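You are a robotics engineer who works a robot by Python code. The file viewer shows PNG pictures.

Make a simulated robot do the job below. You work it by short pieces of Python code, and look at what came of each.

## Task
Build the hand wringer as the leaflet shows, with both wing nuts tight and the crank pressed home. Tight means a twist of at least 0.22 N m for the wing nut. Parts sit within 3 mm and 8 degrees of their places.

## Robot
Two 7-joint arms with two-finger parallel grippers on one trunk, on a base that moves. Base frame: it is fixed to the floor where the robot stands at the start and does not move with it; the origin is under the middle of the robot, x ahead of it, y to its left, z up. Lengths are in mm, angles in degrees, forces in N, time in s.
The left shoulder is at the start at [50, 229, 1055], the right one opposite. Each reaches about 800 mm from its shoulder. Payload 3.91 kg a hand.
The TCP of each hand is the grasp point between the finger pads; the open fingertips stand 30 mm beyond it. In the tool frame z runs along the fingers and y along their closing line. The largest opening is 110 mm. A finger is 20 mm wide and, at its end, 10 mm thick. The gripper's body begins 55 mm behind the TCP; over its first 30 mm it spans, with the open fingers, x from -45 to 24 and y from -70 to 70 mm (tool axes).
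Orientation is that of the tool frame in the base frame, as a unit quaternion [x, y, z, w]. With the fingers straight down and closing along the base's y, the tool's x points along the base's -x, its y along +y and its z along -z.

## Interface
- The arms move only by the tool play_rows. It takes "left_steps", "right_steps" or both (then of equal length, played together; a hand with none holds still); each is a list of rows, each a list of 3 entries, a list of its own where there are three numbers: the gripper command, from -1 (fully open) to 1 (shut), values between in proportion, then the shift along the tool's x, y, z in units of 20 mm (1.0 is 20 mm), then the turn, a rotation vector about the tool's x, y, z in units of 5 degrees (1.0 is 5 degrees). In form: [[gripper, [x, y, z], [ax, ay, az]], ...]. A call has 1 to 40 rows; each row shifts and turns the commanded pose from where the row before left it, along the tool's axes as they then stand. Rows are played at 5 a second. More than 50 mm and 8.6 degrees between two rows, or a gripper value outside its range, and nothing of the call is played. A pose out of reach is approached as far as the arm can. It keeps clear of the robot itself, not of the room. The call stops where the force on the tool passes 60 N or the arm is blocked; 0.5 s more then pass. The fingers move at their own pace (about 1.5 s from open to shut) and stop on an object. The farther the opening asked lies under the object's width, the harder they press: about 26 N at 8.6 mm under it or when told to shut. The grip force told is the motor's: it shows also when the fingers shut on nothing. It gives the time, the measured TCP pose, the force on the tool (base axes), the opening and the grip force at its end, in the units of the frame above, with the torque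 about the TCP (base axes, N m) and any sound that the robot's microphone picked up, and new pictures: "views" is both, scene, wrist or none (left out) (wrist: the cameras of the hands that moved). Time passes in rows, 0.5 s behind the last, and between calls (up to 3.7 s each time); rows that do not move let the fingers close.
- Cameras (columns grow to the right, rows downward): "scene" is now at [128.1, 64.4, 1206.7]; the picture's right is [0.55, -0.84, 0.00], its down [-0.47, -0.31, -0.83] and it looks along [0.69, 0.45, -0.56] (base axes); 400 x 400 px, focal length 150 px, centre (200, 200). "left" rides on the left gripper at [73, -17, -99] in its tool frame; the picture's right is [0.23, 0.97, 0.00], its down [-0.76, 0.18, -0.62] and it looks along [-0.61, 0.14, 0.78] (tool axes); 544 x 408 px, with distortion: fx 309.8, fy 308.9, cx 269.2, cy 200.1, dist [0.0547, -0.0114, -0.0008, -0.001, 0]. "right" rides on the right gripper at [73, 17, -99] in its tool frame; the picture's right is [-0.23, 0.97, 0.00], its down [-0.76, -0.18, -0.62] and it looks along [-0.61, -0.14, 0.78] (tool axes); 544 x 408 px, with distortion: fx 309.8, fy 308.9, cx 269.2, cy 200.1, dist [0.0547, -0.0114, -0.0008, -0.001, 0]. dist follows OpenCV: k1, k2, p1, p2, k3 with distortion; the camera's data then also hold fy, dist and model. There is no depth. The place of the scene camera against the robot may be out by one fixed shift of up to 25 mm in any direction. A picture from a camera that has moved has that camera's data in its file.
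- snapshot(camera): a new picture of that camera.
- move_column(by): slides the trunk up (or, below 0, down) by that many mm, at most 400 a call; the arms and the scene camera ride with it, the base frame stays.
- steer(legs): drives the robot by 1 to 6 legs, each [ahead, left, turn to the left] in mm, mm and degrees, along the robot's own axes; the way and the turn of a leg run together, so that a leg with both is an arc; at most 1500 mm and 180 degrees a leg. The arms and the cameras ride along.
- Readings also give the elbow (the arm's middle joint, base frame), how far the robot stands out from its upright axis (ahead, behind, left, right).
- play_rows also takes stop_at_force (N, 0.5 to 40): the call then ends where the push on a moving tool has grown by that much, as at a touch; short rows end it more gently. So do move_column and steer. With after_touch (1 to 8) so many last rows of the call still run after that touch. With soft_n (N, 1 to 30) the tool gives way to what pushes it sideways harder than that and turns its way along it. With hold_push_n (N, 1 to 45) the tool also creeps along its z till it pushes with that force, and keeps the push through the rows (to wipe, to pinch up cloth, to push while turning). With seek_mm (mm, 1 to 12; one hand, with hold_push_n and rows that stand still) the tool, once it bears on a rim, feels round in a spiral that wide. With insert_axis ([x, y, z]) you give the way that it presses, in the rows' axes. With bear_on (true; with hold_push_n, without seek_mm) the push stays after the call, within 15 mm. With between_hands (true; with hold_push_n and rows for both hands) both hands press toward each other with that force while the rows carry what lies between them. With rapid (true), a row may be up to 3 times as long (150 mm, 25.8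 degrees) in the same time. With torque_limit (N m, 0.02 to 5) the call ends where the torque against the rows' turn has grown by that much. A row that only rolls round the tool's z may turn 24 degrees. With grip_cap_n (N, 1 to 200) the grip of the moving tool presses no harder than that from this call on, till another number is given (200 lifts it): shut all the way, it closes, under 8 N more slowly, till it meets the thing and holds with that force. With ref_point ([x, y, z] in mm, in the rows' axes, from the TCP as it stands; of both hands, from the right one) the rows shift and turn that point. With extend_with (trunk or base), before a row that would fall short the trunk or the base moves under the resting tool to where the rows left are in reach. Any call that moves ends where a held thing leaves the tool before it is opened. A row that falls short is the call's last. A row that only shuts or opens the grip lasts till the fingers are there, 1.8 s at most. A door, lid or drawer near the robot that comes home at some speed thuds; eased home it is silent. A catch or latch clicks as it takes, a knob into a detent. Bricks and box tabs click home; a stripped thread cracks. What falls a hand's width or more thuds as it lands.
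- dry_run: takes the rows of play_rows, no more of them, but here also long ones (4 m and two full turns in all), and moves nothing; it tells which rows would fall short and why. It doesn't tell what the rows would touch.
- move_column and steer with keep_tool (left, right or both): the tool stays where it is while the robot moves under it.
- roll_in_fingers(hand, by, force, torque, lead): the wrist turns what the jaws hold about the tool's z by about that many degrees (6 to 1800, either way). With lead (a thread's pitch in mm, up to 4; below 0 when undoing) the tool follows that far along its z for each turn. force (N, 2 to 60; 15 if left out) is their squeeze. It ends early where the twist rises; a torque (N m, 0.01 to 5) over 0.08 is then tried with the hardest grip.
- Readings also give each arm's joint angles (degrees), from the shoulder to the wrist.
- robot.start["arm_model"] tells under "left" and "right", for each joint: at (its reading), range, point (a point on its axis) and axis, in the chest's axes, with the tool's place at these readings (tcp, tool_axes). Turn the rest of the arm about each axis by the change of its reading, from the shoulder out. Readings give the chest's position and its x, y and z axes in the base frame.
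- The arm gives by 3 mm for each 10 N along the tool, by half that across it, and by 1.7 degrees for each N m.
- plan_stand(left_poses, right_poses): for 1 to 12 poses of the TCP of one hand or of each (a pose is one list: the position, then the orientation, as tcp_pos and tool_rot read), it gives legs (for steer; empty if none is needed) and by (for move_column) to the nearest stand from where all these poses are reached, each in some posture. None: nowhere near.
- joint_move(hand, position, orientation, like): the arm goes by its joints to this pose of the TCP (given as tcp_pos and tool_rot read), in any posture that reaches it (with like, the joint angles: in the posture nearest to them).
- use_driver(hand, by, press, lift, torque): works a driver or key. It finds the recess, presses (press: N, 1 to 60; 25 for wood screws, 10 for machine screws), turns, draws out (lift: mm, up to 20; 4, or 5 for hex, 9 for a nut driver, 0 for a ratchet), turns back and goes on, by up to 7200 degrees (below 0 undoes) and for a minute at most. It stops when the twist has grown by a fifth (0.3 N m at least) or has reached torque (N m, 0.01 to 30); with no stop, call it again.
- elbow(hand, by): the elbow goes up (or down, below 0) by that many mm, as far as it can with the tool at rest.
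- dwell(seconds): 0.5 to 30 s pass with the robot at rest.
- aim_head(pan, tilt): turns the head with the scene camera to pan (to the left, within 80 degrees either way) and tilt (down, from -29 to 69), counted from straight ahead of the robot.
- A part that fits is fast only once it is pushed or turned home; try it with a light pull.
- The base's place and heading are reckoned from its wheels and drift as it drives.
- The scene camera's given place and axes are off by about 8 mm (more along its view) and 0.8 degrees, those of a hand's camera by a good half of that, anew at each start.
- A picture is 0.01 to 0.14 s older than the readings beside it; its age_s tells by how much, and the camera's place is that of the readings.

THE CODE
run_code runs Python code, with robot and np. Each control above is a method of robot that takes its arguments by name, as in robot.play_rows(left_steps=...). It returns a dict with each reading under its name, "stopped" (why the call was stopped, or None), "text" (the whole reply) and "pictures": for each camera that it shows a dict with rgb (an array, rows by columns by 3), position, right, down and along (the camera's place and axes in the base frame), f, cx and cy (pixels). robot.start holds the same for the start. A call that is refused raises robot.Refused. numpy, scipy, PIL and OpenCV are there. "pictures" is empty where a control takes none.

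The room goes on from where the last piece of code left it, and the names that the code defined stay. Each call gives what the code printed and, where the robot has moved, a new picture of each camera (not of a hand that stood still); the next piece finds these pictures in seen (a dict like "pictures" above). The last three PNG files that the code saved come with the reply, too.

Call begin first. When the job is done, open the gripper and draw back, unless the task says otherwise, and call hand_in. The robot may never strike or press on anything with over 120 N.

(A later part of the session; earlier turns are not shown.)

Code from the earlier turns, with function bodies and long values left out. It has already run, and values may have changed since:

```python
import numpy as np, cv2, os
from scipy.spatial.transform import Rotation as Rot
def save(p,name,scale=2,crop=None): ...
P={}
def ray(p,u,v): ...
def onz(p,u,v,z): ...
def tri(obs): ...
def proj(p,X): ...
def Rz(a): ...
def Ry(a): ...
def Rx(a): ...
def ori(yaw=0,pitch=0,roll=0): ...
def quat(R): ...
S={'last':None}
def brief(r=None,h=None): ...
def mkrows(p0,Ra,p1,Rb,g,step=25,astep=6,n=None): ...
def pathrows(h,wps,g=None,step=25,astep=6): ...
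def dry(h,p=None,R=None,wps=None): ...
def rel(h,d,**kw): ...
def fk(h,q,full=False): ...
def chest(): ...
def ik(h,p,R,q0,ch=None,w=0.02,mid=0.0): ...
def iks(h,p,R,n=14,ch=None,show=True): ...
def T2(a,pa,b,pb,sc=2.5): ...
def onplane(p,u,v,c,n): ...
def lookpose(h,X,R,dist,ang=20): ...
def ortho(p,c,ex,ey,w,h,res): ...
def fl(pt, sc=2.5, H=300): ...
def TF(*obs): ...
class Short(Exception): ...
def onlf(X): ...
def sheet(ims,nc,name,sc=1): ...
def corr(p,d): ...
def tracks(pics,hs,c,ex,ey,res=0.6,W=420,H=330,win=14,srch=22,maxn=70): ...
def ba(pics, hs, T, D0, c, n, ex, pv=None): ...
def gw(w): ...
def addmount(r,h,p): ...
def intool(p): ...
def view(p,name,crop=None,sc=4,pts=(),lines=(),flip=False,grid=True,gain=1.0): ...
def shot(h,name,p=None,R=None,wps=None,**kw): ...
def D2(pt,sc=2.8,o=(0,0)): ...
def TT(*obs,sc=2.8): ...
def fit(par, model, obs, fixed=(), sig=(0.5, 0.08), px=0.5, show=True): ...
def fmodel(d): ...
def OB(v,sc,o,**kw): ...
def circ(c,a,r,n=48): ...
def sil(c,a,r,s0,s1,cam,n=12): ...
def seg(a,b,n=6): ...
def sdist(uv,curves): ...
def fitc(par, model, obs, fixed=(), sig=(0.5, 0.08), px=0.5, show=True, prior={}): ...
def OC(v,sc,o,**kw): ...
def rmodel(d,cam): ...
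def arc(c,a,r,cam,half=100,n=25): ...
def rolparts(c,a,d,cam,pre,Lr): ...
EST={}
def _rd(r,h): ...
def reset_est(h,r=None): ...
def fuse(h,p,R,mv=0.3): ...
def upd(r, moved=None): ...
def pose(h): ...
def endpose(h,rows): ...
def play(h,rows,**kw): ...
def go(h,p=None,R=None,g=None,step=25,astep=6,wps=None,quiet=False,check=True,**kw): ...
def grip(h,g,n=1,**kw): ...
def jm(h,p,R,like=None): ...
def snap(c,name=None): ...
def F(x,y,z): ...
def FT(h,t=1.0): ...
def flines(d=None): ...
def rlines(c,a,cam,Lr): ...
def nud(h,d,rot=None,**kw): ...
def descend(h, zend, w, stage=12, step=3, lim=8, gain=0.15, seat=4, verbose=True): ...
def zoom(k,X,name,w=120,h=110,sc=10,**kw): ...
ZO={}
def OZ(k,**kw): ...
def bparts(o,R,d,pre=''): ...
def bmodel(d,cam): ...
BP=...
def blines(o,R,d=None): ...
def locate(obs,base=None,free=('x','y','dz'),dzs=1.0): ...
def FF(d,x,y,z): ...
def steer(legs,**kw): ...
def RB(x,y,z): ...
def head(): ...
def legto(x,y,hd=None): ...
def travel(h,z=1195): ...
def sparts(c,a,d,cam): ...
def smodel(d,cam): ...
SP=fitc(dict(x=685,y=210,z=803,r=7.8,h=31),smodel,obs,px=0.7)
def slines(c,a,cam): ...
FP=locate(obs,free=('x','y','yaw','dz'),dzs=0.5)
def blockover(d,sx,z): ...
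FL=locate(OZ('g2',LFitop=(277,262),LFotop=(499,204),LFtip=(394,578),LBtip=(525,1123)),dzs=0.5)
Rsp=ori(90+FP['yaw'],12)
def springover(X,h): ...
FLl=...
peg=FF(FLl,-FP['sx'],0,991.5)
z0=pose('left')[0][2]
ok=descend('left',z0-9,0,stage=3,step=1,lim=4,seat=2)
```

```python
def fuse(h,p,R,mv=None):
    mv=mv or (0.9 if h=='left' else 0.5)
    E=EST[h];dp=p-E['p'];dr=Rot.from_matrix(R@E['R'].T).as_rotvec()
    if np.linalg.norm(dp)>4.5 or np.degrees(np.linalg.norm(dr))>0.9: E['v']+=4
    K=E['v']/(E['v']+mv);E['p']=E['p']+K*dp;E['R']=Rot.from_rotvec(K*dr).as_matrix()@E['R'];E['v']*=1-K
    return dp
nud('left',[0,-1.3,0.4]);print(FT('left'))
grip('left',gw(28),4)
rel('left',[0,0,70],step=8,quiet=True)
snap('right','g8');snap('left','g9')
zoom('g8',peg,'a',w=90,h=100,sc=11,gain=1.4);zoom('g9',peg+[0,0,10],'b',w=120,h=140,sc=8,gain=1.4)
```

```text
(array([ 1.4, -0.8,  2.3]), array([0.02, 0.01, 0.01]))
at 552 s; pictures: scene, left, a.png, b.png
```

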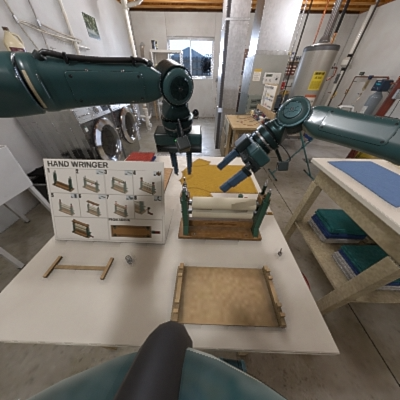

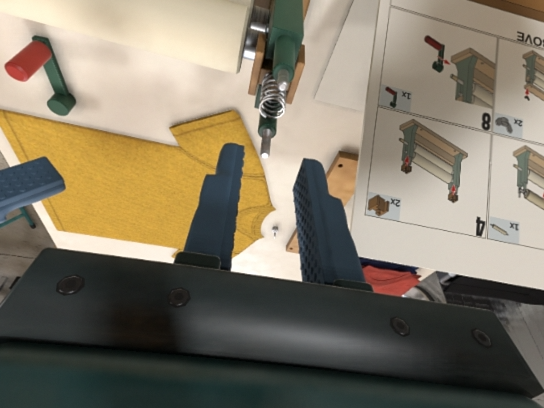

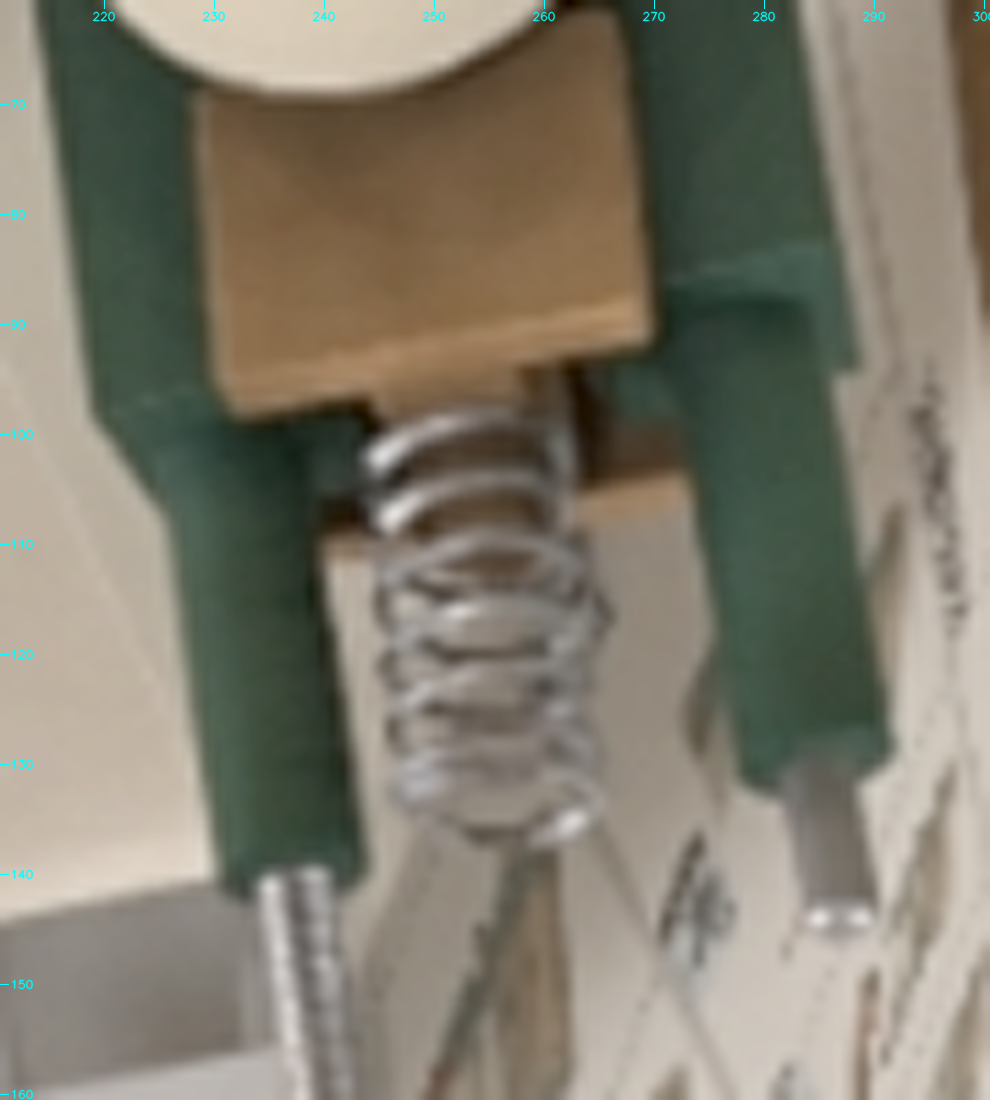

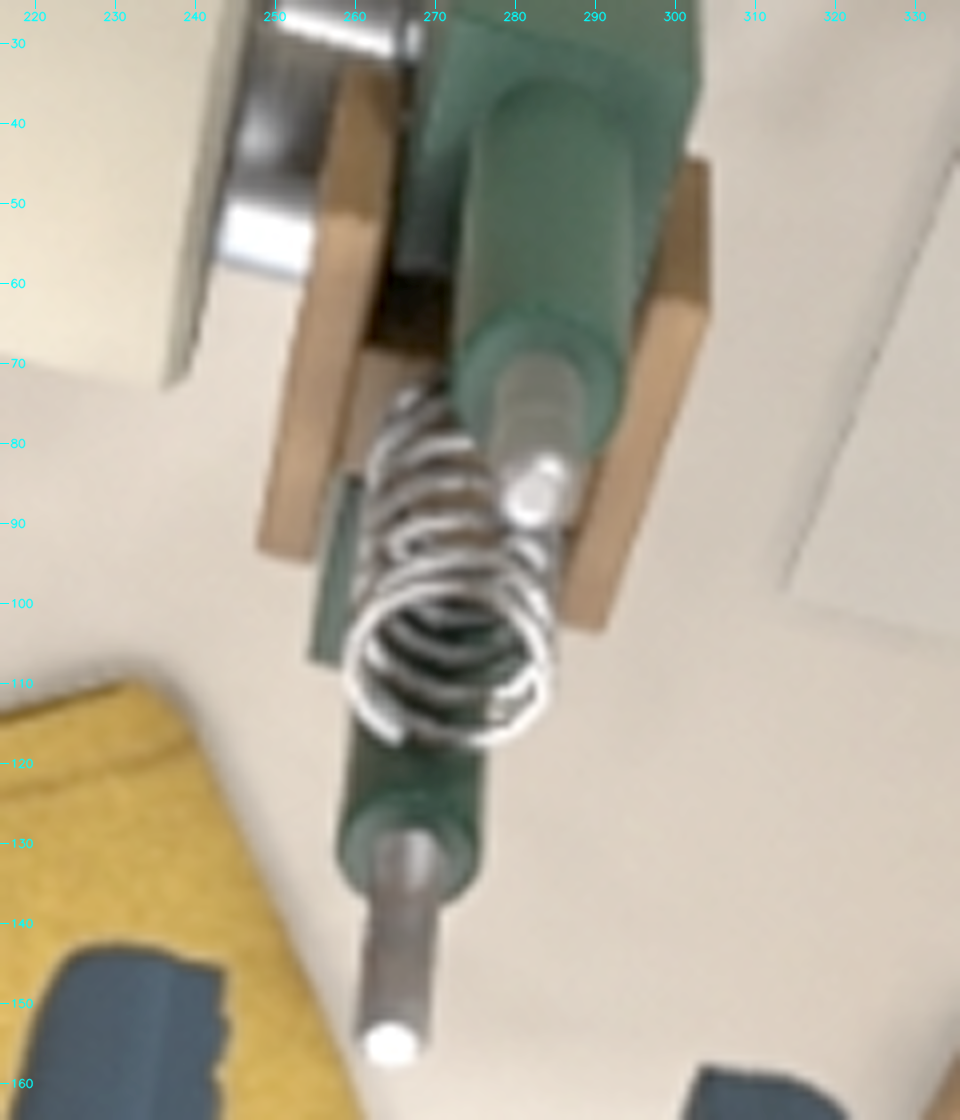

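```python
def seatmodel(sx):
    def model(d,cam):
        M=fmodel(d);R=Rz(d['yaw']);o=FF(d,sx*d['sx']+d['bx_'],d['by_'],d['bz_']);Rb=R@Rx(-d['lean'])
        M.update(bparts(o,Rb,BP,'b'))
        c=o+Rb@[0,d['sy_'],-0.5];Rs=R@Rx(-d['slean'])
        for k,v in sparts(c,Rs[:,2],SP,cam).items(): M['s'+k]=v
        return M
    return model
obs=OZ('g8',LFtip=(838,924),LFitop=(836,243),LBitop=(97,415),bPBot=(218,392),bPAot=(650,299),bPAob=(622,3),bPAit=(655,338),bPBit=(236,420),sside=[(362,470),(388,790),(580,450),(603,790)])
obs+=OZ('g4',LBtip=(351,972),LFtip=(720,806),LFitop=(712,312),LBitop=(181,438))
d=dict(FL);d.update(bx_=0,by_=1,bz_=983,lean=3,sy_=0,slean=3)
D_=fitc(d,seatmodel(-1),obs,fixed=[k for k in d if k not in('y','dz','by_','bz_','lean','sy_','slean')],sig=(0.2,0.02))
print('spring bottom / middle offset',D_['by_']+D_['sy_'],D_['by_']+D_['sy_']+15*np.sin(np.radians(D_['slean'])))
```

```text
y=50.43(0.24), dz=0.22(0.24), by_=0.95(0.32), bz_=983.85(0.31), lean=2.44(0.78), sy_=0.78(0.45), slean=4.63(1.02)
rms px 0.44 [('g8', 'bPAob', [-1.2, 0.6])]
spring bottom / middle offset 1.7282276604274323 2.938696850133689
at 552 s; pictures: none, as the robot has not moved
```

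```python
tip=np.array([934.2,56.6,978.0])
tg=tip-Rsp@[0,0,30]
go('left',tg+[0,0,62],Rsp,g=gw(44),quiet=True)
grip('left',gw(44),2)
r=go('left',tg,Rsp,step=5,stop_at_force=4,quiet=True);print(r['stopped'])
snap('right','g8');snap('left','g9')
zoom('g8',peg,'a',w=90,h=100,sc=11,gain=1.4);zoom('g9',peg+[0,0,0],'b',w=140,h=160,sc=7,gain=1.4)
```

```text
None
at 557 s; pictures: scene, left, a.png, b.png
```

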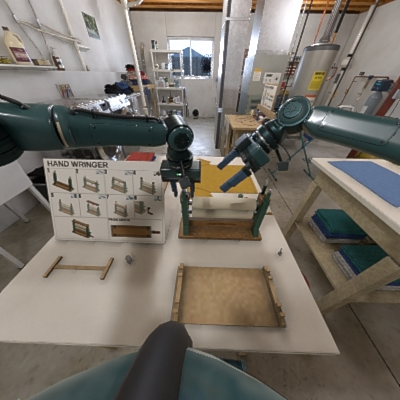

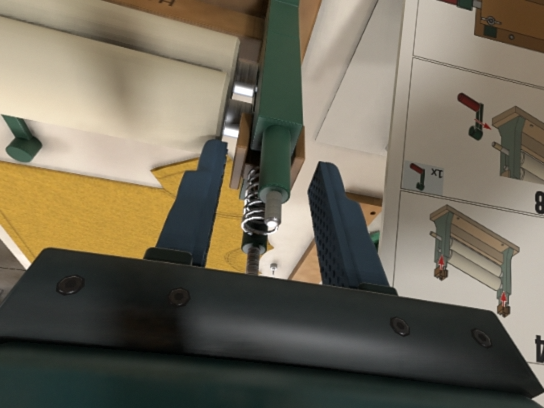

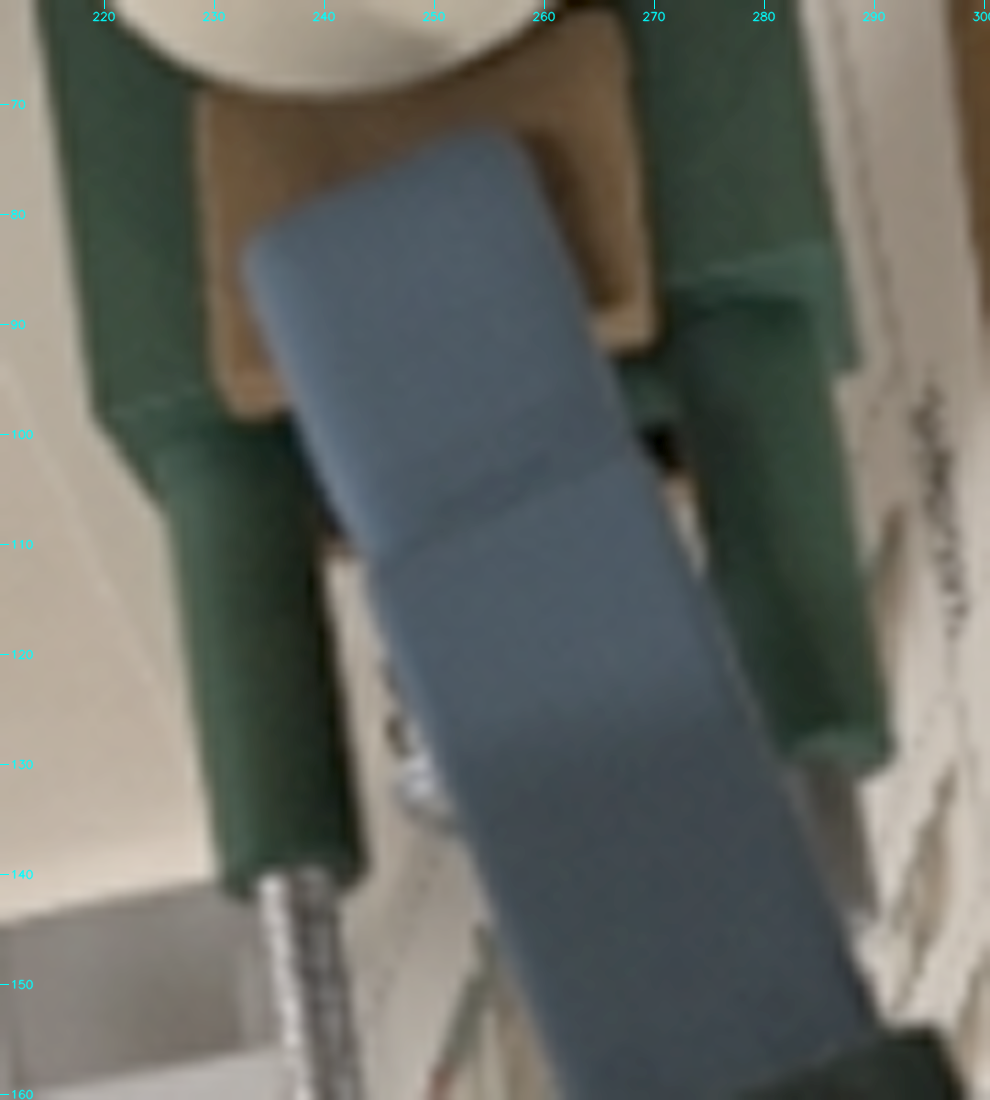

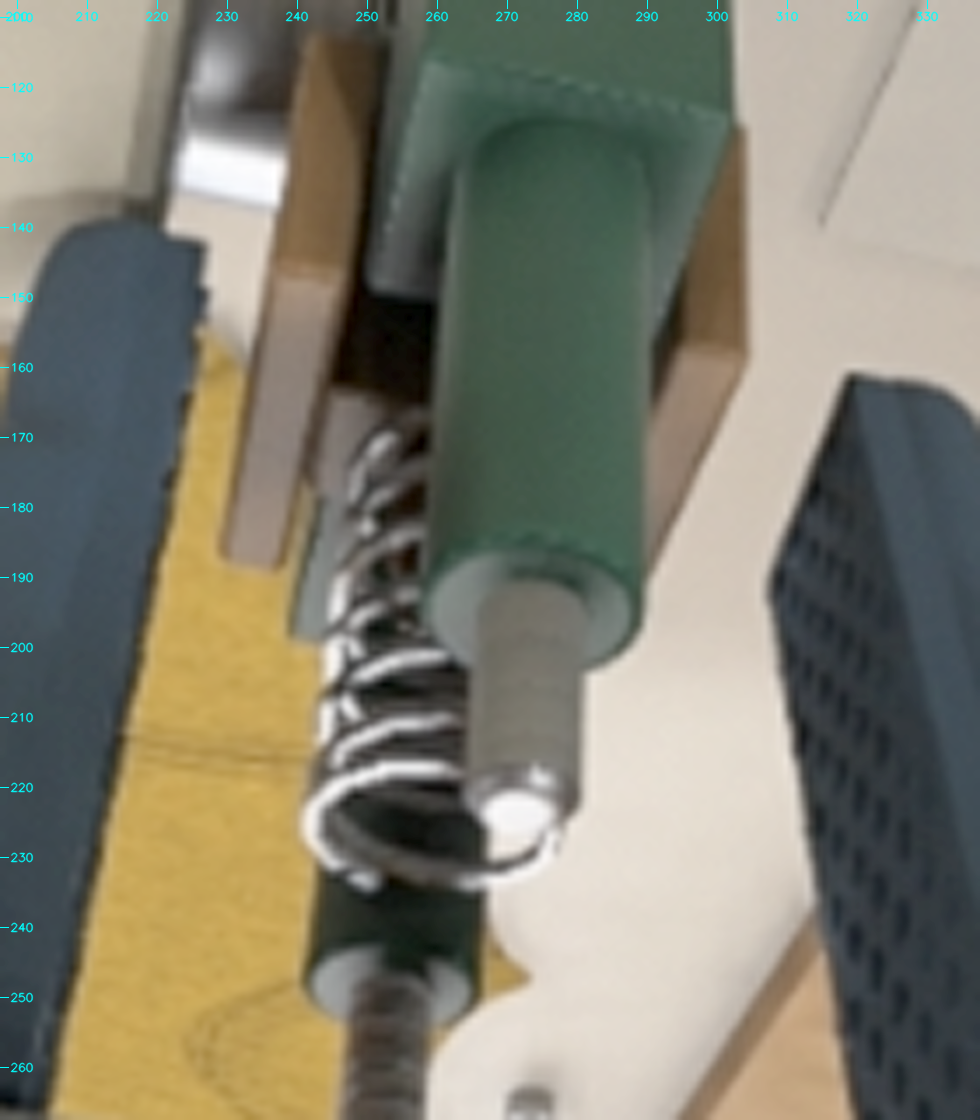

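```python
a=onz(P['g9'],*D2((272,270),*ZO['g9']),984.5);b=onz(P['g9'],*D2((749,352),*ZO['g9']),984.5);pl,Rl=pose('left')
off=((a+b)/2-pl)@Rl[:,1];print(a,b,off)
nud('left',Rl[:,1]*off)
grip('left',1,6,grip_cap_n=10);print(FT('left'),S['last']['left_width'])
def turnabout(h,piv,rot,d=(0,0,0),**kw):
    p,R=pose(h);Q=Rot.from_rotvec(np.radians(rot)).as_matrix()
    return nud(h,Q@(p-piv)+piv-p+np.array(d,float),rot,**kw)
nud('left',[0,0,1.0]);print(FT('left'))
pl,Rl=pose('left');piv=pl+Rl@[0,0,30];piv[2]=976
turnabout('left',piv,[4.0,0,0],astep=0.8);print(FT('left'))
snap('right','g8');zoom('g8',peg,'a',w=90,h=100,sc=11,gain=1.4)
```

```text
[951.59  40.51 984.5 ] [920.15  40.45 984.5 ] -2.6324086923718886
(array([-2.9, -0.2,  0.6]), array([0.05, 0.07, 0.04])) 31.6
(array([-2.7,  0.2, -0.9]), array([-0.03,  0.09,  0.03]))
(array([-3.4, -0.4,  0. ]), array([-0.02,  0.11, -0.02]))
at 564 s; pictures: scene, left, a.png
```

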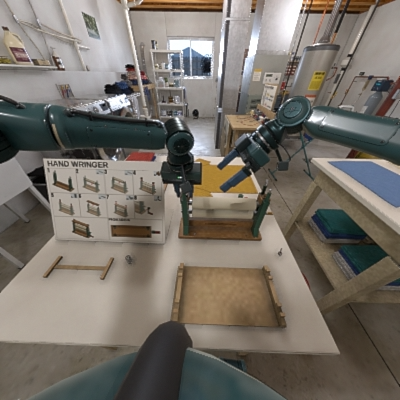

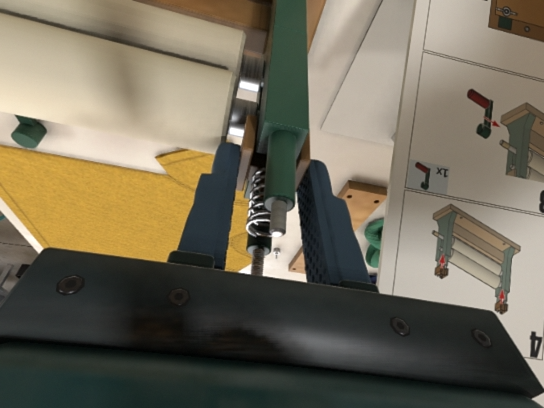

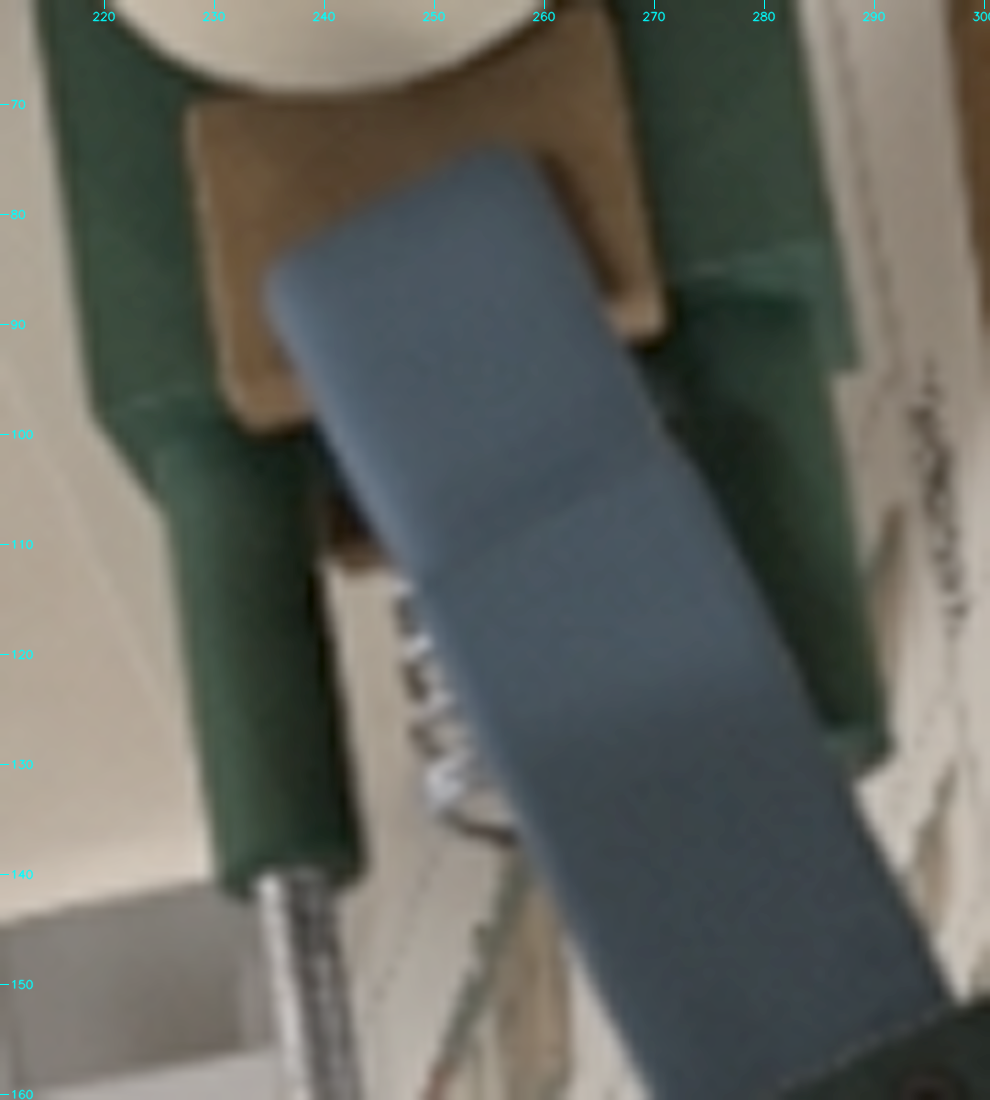

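```python
nud('left',[-1.0,0,0]);print(FT('left'))
z0=pose('left')[0][2]
print(descend('left',z0-2.5,0,stage=0.7,step=0.7,lim=5,seat=1.3))
grip('left',gw(44),4)
rel('left',[0,0,80],step=8,quiet=True)
snap('right','g8');zoom('g8',peg,'a',w=90,h=100,sc=11,gain=1.4)
```

```text
(array([-1.2,  0.5, -1.4]), array([-0.01,  0.03, -0.01]))
[ 935.28   47.54 1006.22] F [-1.1 -0.3  1.1] T [ 0.   -0.02  0.01] 
[ 935.29   47.53 1005.65] F [-0.8 -1.6  1.9] T [-0.1   0.01  0.01] 
True
at 572 s; pictures: scene, left, a.png
```

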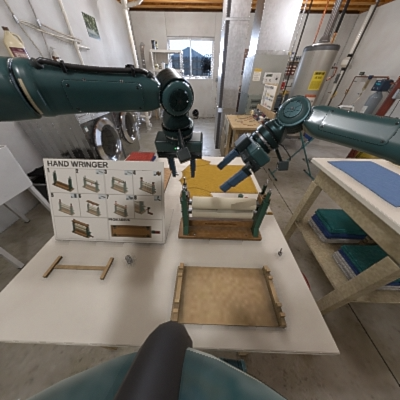

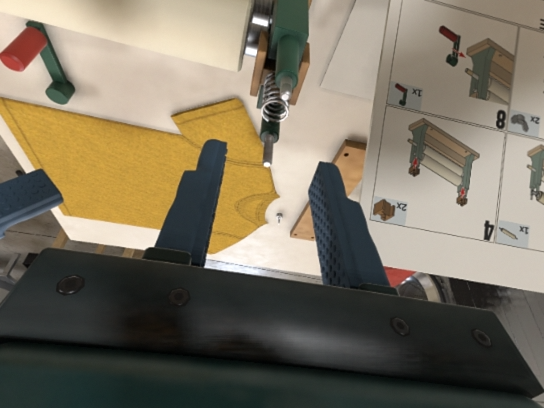

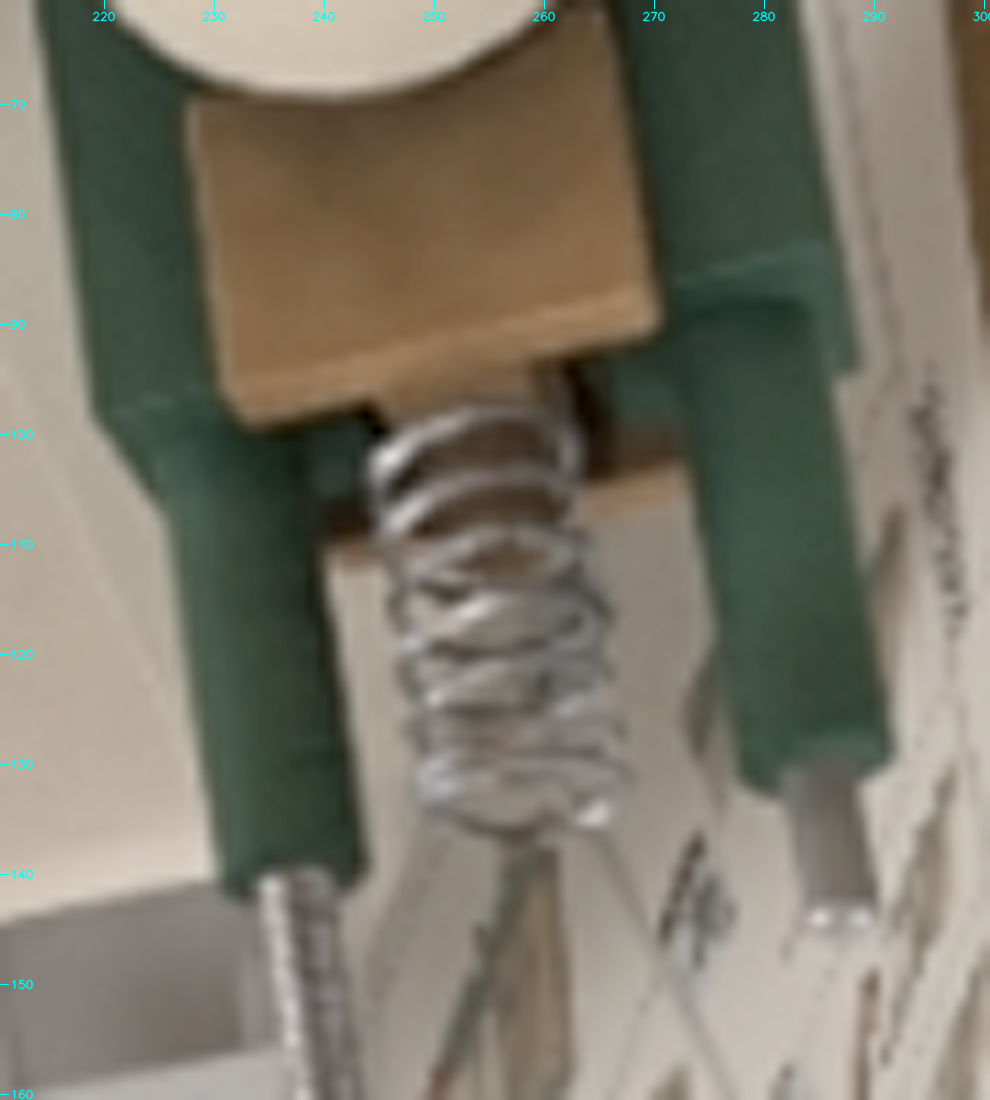

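```python
m=seen['scene']
go('left',wps=[([800,-60,1150],ori(90,8)),(RB(300,400,1150),ori(95,0))],quiet=True)
X=np.array([757,-105,815.])
for yaw,pit in ((100,15),(170,20),(135,0)):
    R=ori(yaw,pit);pp=lookpose('right',X,R,205,ang=22);print(pp,ik('right',pp,R,[100,0,-110,90,110,-70,140-yaw]))
print(ik('right',X+[0,0,28],ori(135,0),[100,0,-110,90,110,-70,0]))
R=ori(170,20)
shot('right','q1',wps=[([1050,-90,1100],ori(175,30)),([900,-140,1020],R),(lookpose('right',X,R,205,ang=22),R)]);brief(h='right')
zoom('q1',X,'a',w=100,h=100,sc=10)
```

```text
[ 753.98 -132.28  900.79] (array([ 67.74, -22.  , -90.4 ,  73.25,  52.99, -89.41,  83.42]), np.float64(2.1228653534263633), np.float64(1.0000000002688836))
[ 788.86 -118.45  898.17] (array([  91.75,   -9.84, -112.6 ,   85.  ,   88.31,  -47.94,   15.39]), np.float64(0.018276843952710727), np.float64(13.159331722455955))
[ 753.83 -112.74  904.69] (array([ 73.43, -22.  , -90.08,  62.24,  73.34, -85.35,  38.13]), np.float64(11.932530950609765), np.float64(1.000000004826589))
(array([ 64.27, -22.  , -90.09,  56.87,  64.51, -81.63,  33.63]), np.float64(14.221461142992556), np.float64(1.0000000015083899))
right p [789.5, -117.9, 896.7] z [-0.343, 0.055, -0.938] y [-0.171, -0.985, 0.004] F [-0.6, -0.3, 0.1] T [0.01, -0.01, 0.01] w 110.1 g 0.0 q [91.2, -9.5, -112.6, 84.8, 88.2, -47.7, 14.8]
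at 582 s; pictures: scene, right, left, a.png
```

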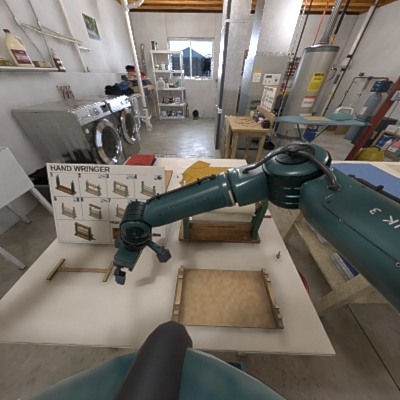

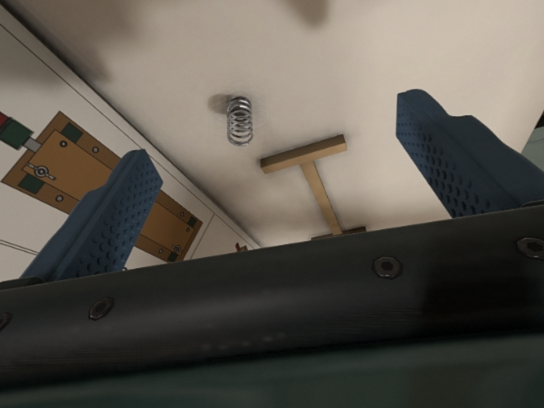

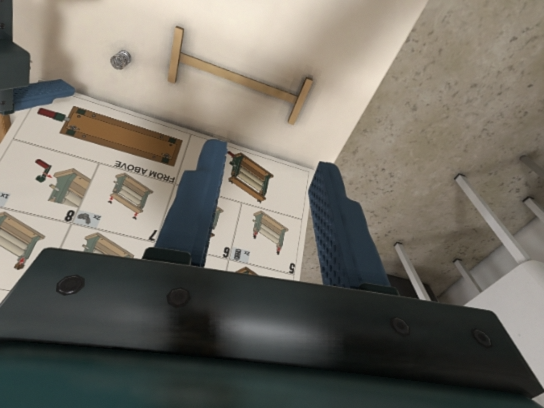

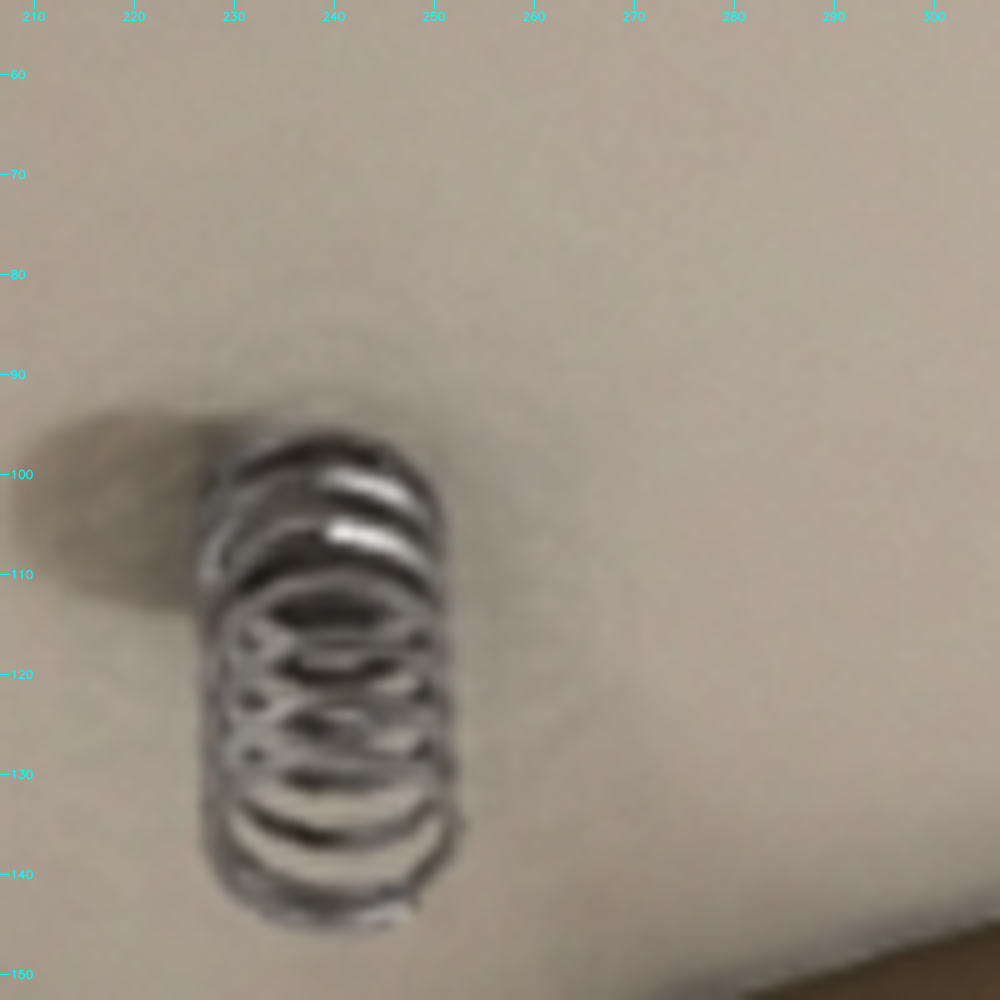

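```python
X=onz(P['q1'],*D2((330,690),*ZO['q1']),815);print(X)
R=ori(118,28)
shot('right','q2',lookpose('right',X,R,205,ang=22),R);brief(h='right')
zoom('q2',X,'a',w=100,h=100,sc=10)
for yaw in (130,150,170):
    R=ori(yaw,14);print(yaw,ik('right',X+[0,0,6]-R@[0,0,21],R,S['last']['right_joint angles']))
```

```text
[748.98 -88.77 815.  ]
right p [762.9, -132.1, 894.5] z [-0.215, 0.417, -0.883] y [-0.886, -0.464, -0.004] F [0.0, 0.6, 0.5] T [0.0, 0.02, 0.01] w 110.1 g 0.1 q [85.2, -18.7, -109.2, 86.9, 56.8, -68.8, 87.7]
130 (array([  75.4 ,  -21.81, -106.41,   62.3 ,   71.69,  -64.8 ,   49.57]), np.float64(0.015735930454669846), np.float64(1.1877148695161708))
150 (array([  74.85,  -19.62, -104.9 ,   62.49,   75.17,  -62.3 ,   26.05]), np.float64(0.022071178812412617), np.float64(3.3759855200306497))
170 (array([  73.1 ,  -18.66, -101.88,   60.06,   78.9 ,  -62.75,    0.34]), np.float64(0.029716632095399226), np.float64(4.339813100929771))
at 585 s; pictures: scene, right, a.png
```

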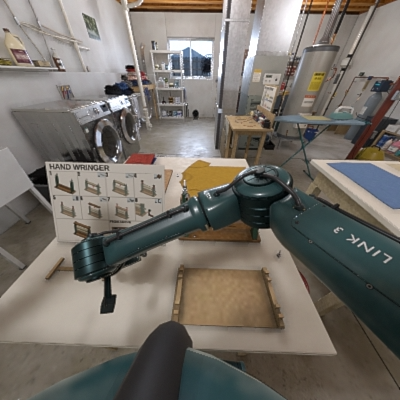

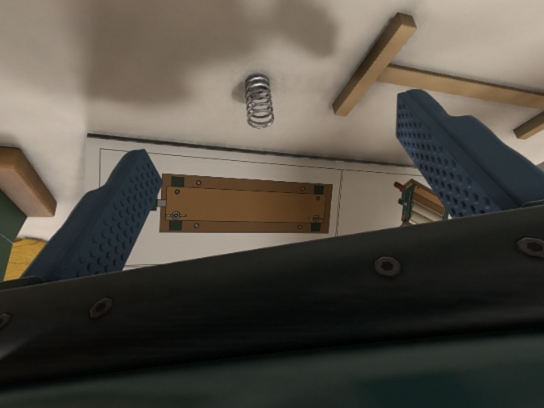

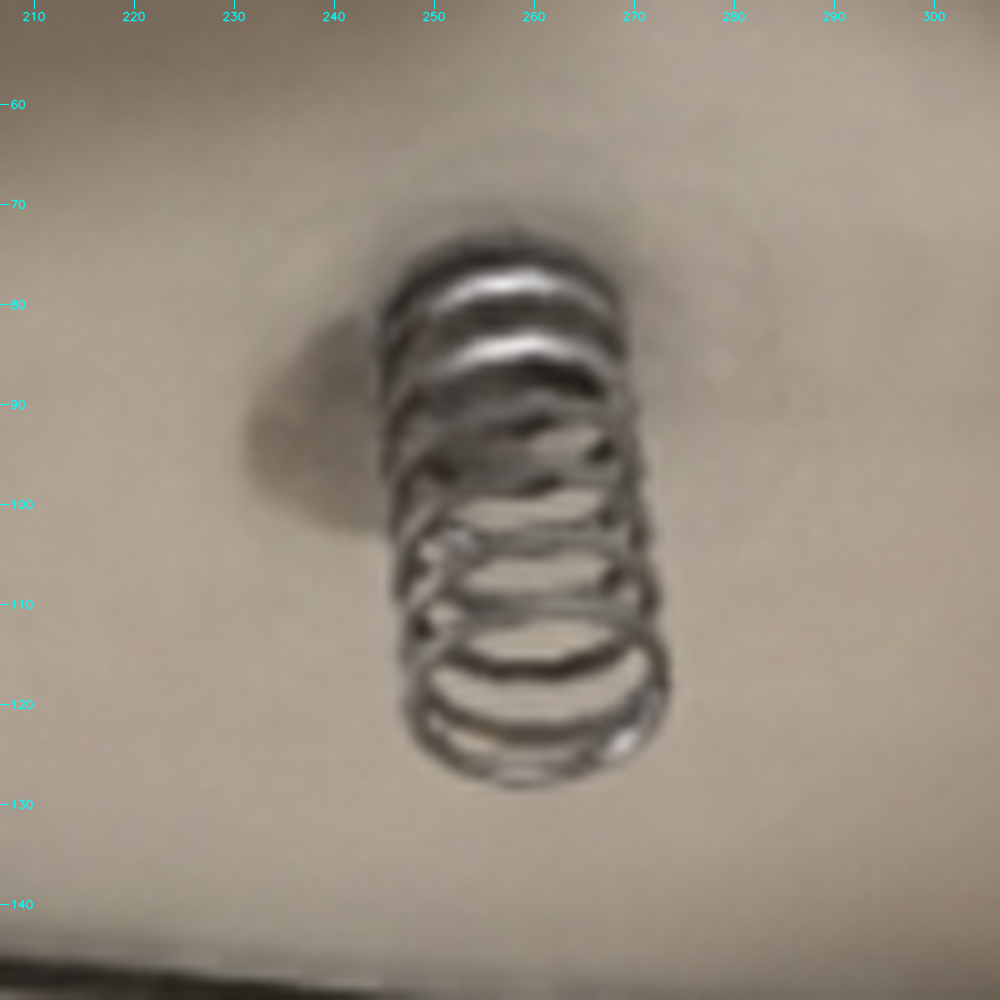

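```python
obs=OZ('q1',side=[(198,560),(201,820),(447,540),(460,810)],bot=[(325,425)],top=[(335,934)])
obs+=OZ('q2',side=[(377,350),(400,690),(632,350),(670,660)],bot=[(505,238)],top=[(530,790)])
d=dict(SP);d.update(x=749,y=-89,z=800)
S2=fitc(d,smodel,obs,fixed=('r','h'),px=0.7,prior={'z':(800,1)})
oS=np.array([S2['x'],S2['y'],S2['z']]);Rs_=ori(165,16)
tgS=oS+[0,0,21.5]-Rs_@[0,0,21]
shot('right','q3',wps=[([775,-110,895],ori(150,20)),(tgS+[0,0,28],Rs_)],g=gw(40));brief(h='right')
zoom('q3',oS+[0,0,15],'a',w=160,h=110,sc=8,lines=slines(oS,[0,0,1],P['q3']['position']))
```

```text
x=748.55(0.66), y=-88.44(0.68), z=799.74(0.72)
rms px 0.35 []
right p [753.0, -90.4, 870.8] z [-0.268, 0.069, -0.961] y [-0.26, -0.966, 0.003] F [0.3, 0.4, 0.4] T [0.03, -0.03, 0.0] w 39.9 g 0.1 q [80.3, -17.7, -106.2, 65.4, 84.4, -58.2, 9.4]
at 588 s; pictures: scene, right, a.png
```

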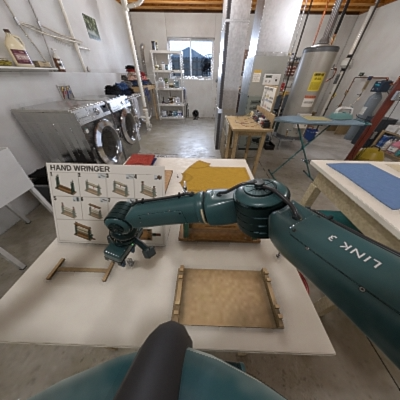

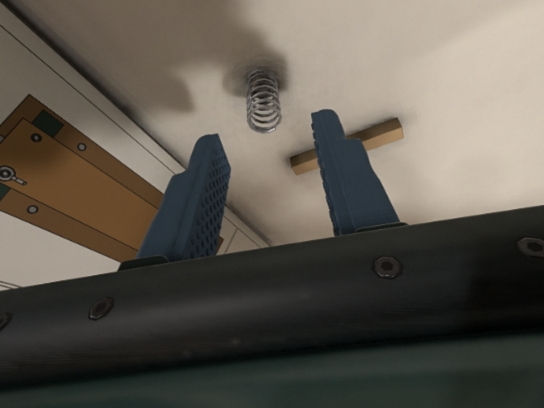

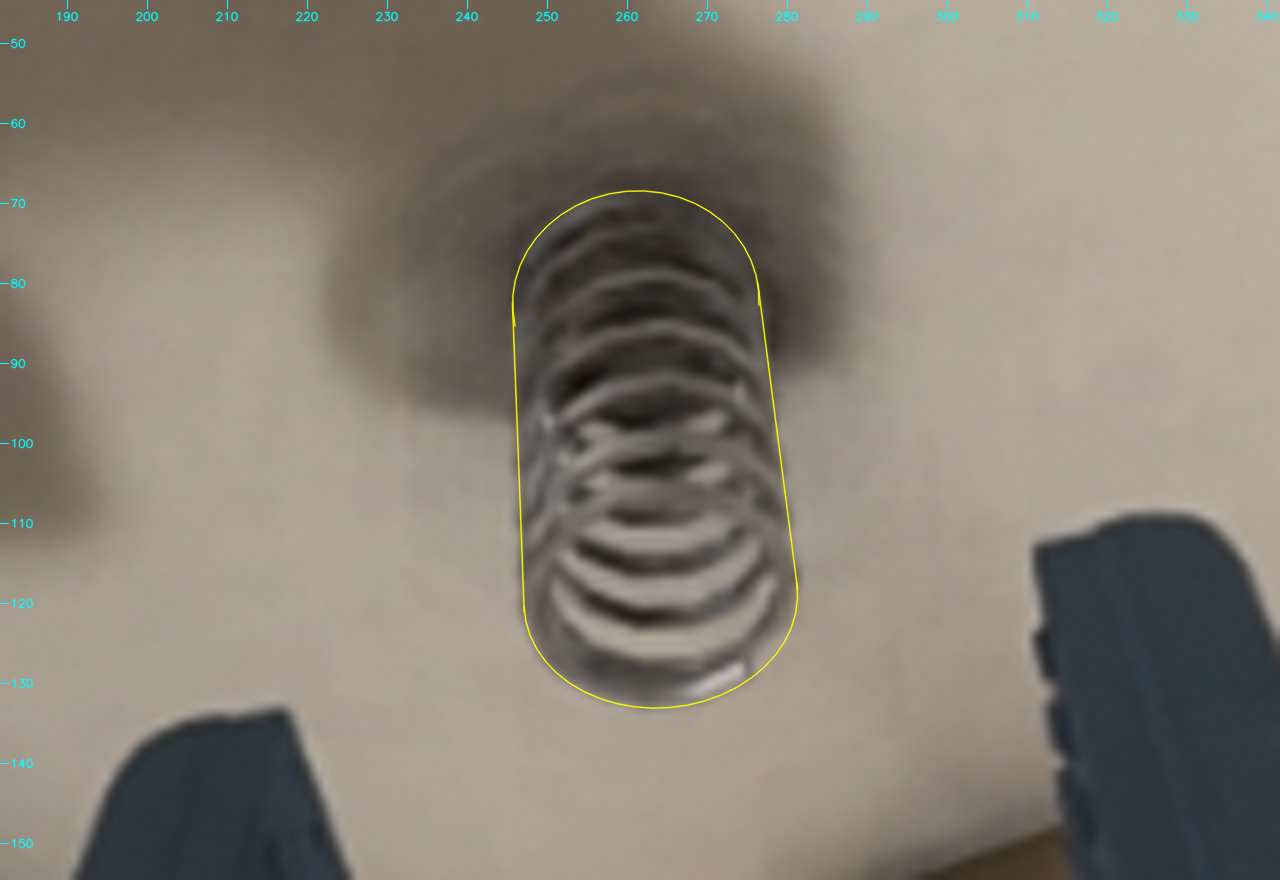

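```python
r=go('right',tgS,Rs_,step=5,stop_at_force=6,quiet=True);assert not r['stopped']
grip('right',gw(24),3)
grip('right',1,6,grip_cap_n=9);print(FT('right'),S['last']['right_width'],S['last']['right_finger_force'])
pg,Rg_=pose('right');HS_c=Rg_.T@(oS-pg);HS_c[1]=0;HS_a=Rg_.T@[0,0,1];print(HS_c,HS_a)
rel('right',[10,-10,60],step=10,quiet=True)
p=snap('right','q4');P['q4t']=intool(p)
zoom('q4t',[0,0,25],'a',w=160,h=110,sc=8,lines=slines(HS_c,HS_a,P['q4t']['position']))
Rsp=ori(90+FP['yaw'],16)
peg=F(FP['sx']+0.5,0,991.5)
shot('right','q5',wps=[([900,-150,1040],ori(150,16)),([1150,-50,1130],ori(110,16)),(springover(peg,62),Rsp)]);brief(h='right')
zoom('q5',peg+[0,0,20],'b',w=160,h=200,sc=6,gain=1.4,lines=flines(FP))
```

```text
(array([ 0.7, -0.1,  0.3]), array([0.02, 0.  , 0.04])) 17.4 7.4
[ 5.91  0.   41.72] [-0.28 -0.   -0.96]
right p [1204.1, 41.7, 1094.2] z [0.008, 0.276, -0.961] y [-1.0, 0.029, -0.0] F [-0.3, -0.1, 0.6] T [-0.01, 0.01, -0.02] w 17.4 g 7.5 q [108.9, 45.9, -100.0, 95.2, 91.1, -81.9, 49.2]
at 602 s; pictures: scene, right, a.png, b.png
```

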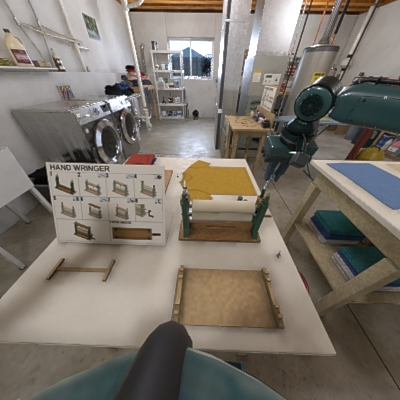

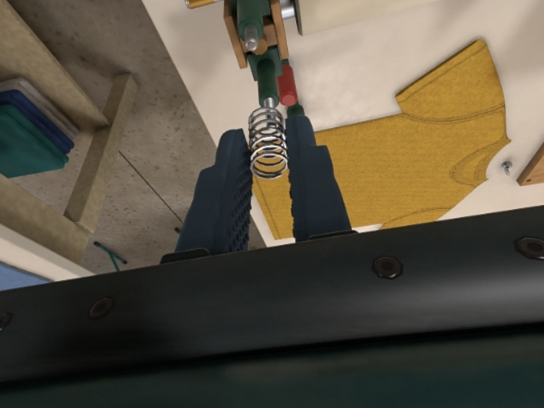

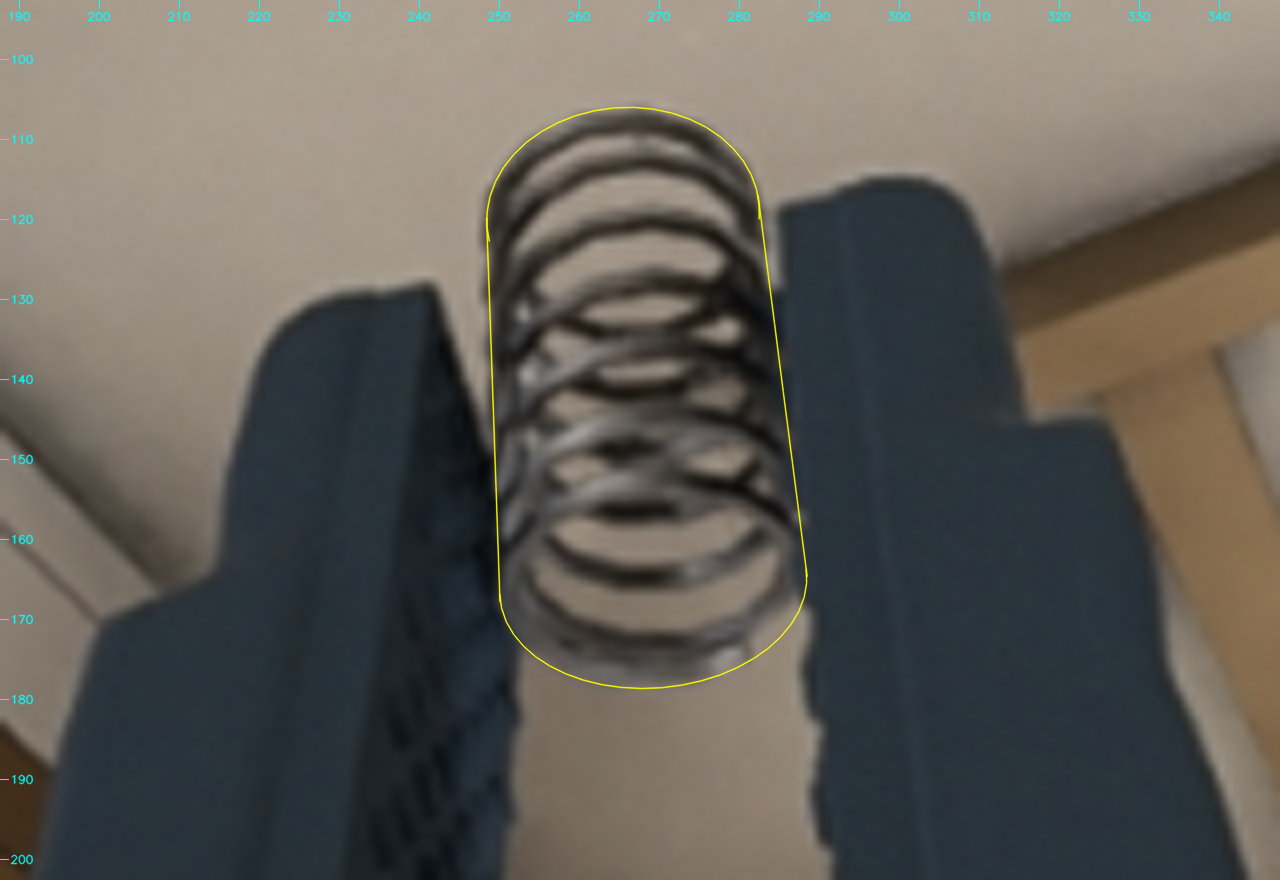

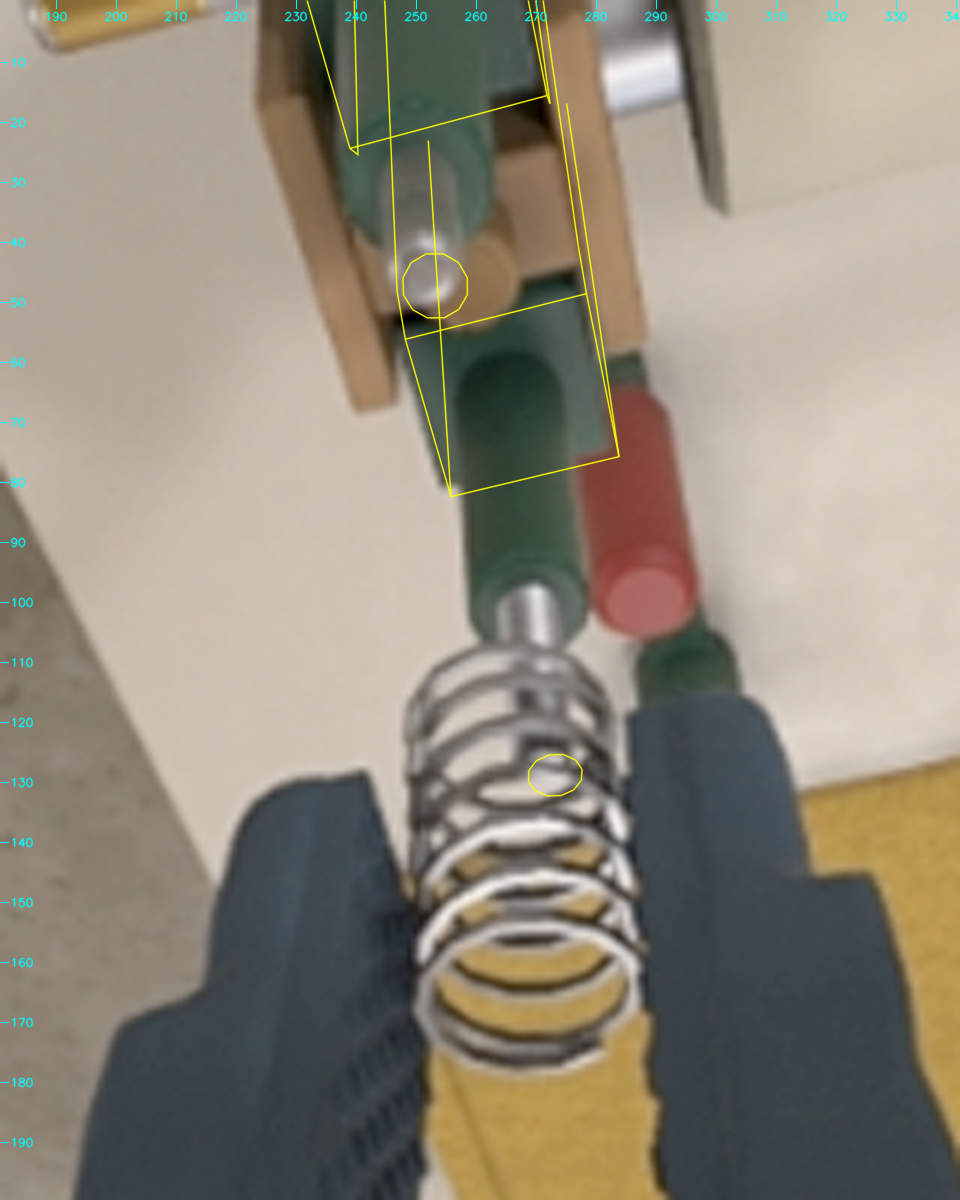

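```python
FR=locate(OZ('q5',RFtip=(426,281),RBitop=(616,453),RBotop=(443,489)),dzs=0.5)
pegm=onz(P['q5'],*D2((469,284),*ZO['q5']),992.5+FR['dz']);print(pegm,FF(FR,FP['sx'],0,992))
peg=np.array([pegm[0],(pegm[1]+FF(FR,FP['sx'],0,992)[1])/2,992.3])
R=ori(0,42);ppL=lookpose('left',F(134,0,1000),R,270,ang=24);print(ppL)
go('left',wps=[([760,-60,1160],ori(60,10)),([960,20,1160],ori(20,25)),(ppL,R)],g=-1)
r=go('right',springover(peg,4),Rsp,step=6,stop_at_force=4,quiet=True)
upd(robot.dwell(seconds=0.5));snap('left','q6');snap('right','q7')
zoom('q6',peg,'a',w=90,h=100,sc=11,gain=1.3)
zoom('q7',peg+[0,0,10],'b',w=120,h=140,sc=8,gain=1.4,lines=flines(FR))
```

```text
x=1070.72(0.18), y=49.50(0.33), dz=0.85(0.49)
rms px 0.34 []
[1204.23   44.79  993.35] [1204.12   45.3   992.85]
[1079.82   30.37 1085.15]
left p [1077.1, 27.2, 1083.1] z [0.667, -0.001, -0.745] y [0.002, 1.0, 0.001] F [0.0, 0.3, 0.2] T [0.0, 0.01, 0.0] w 109.9 g 0.0 q [95.9, 13.3, -92.5, 75.2, 117.9, -54.0, -34.3]
  > left joints allow a turn about the tool's z of: [140.0, -230.0]
at 611 s; pictures: scene, right, left, a.png, b.png
```

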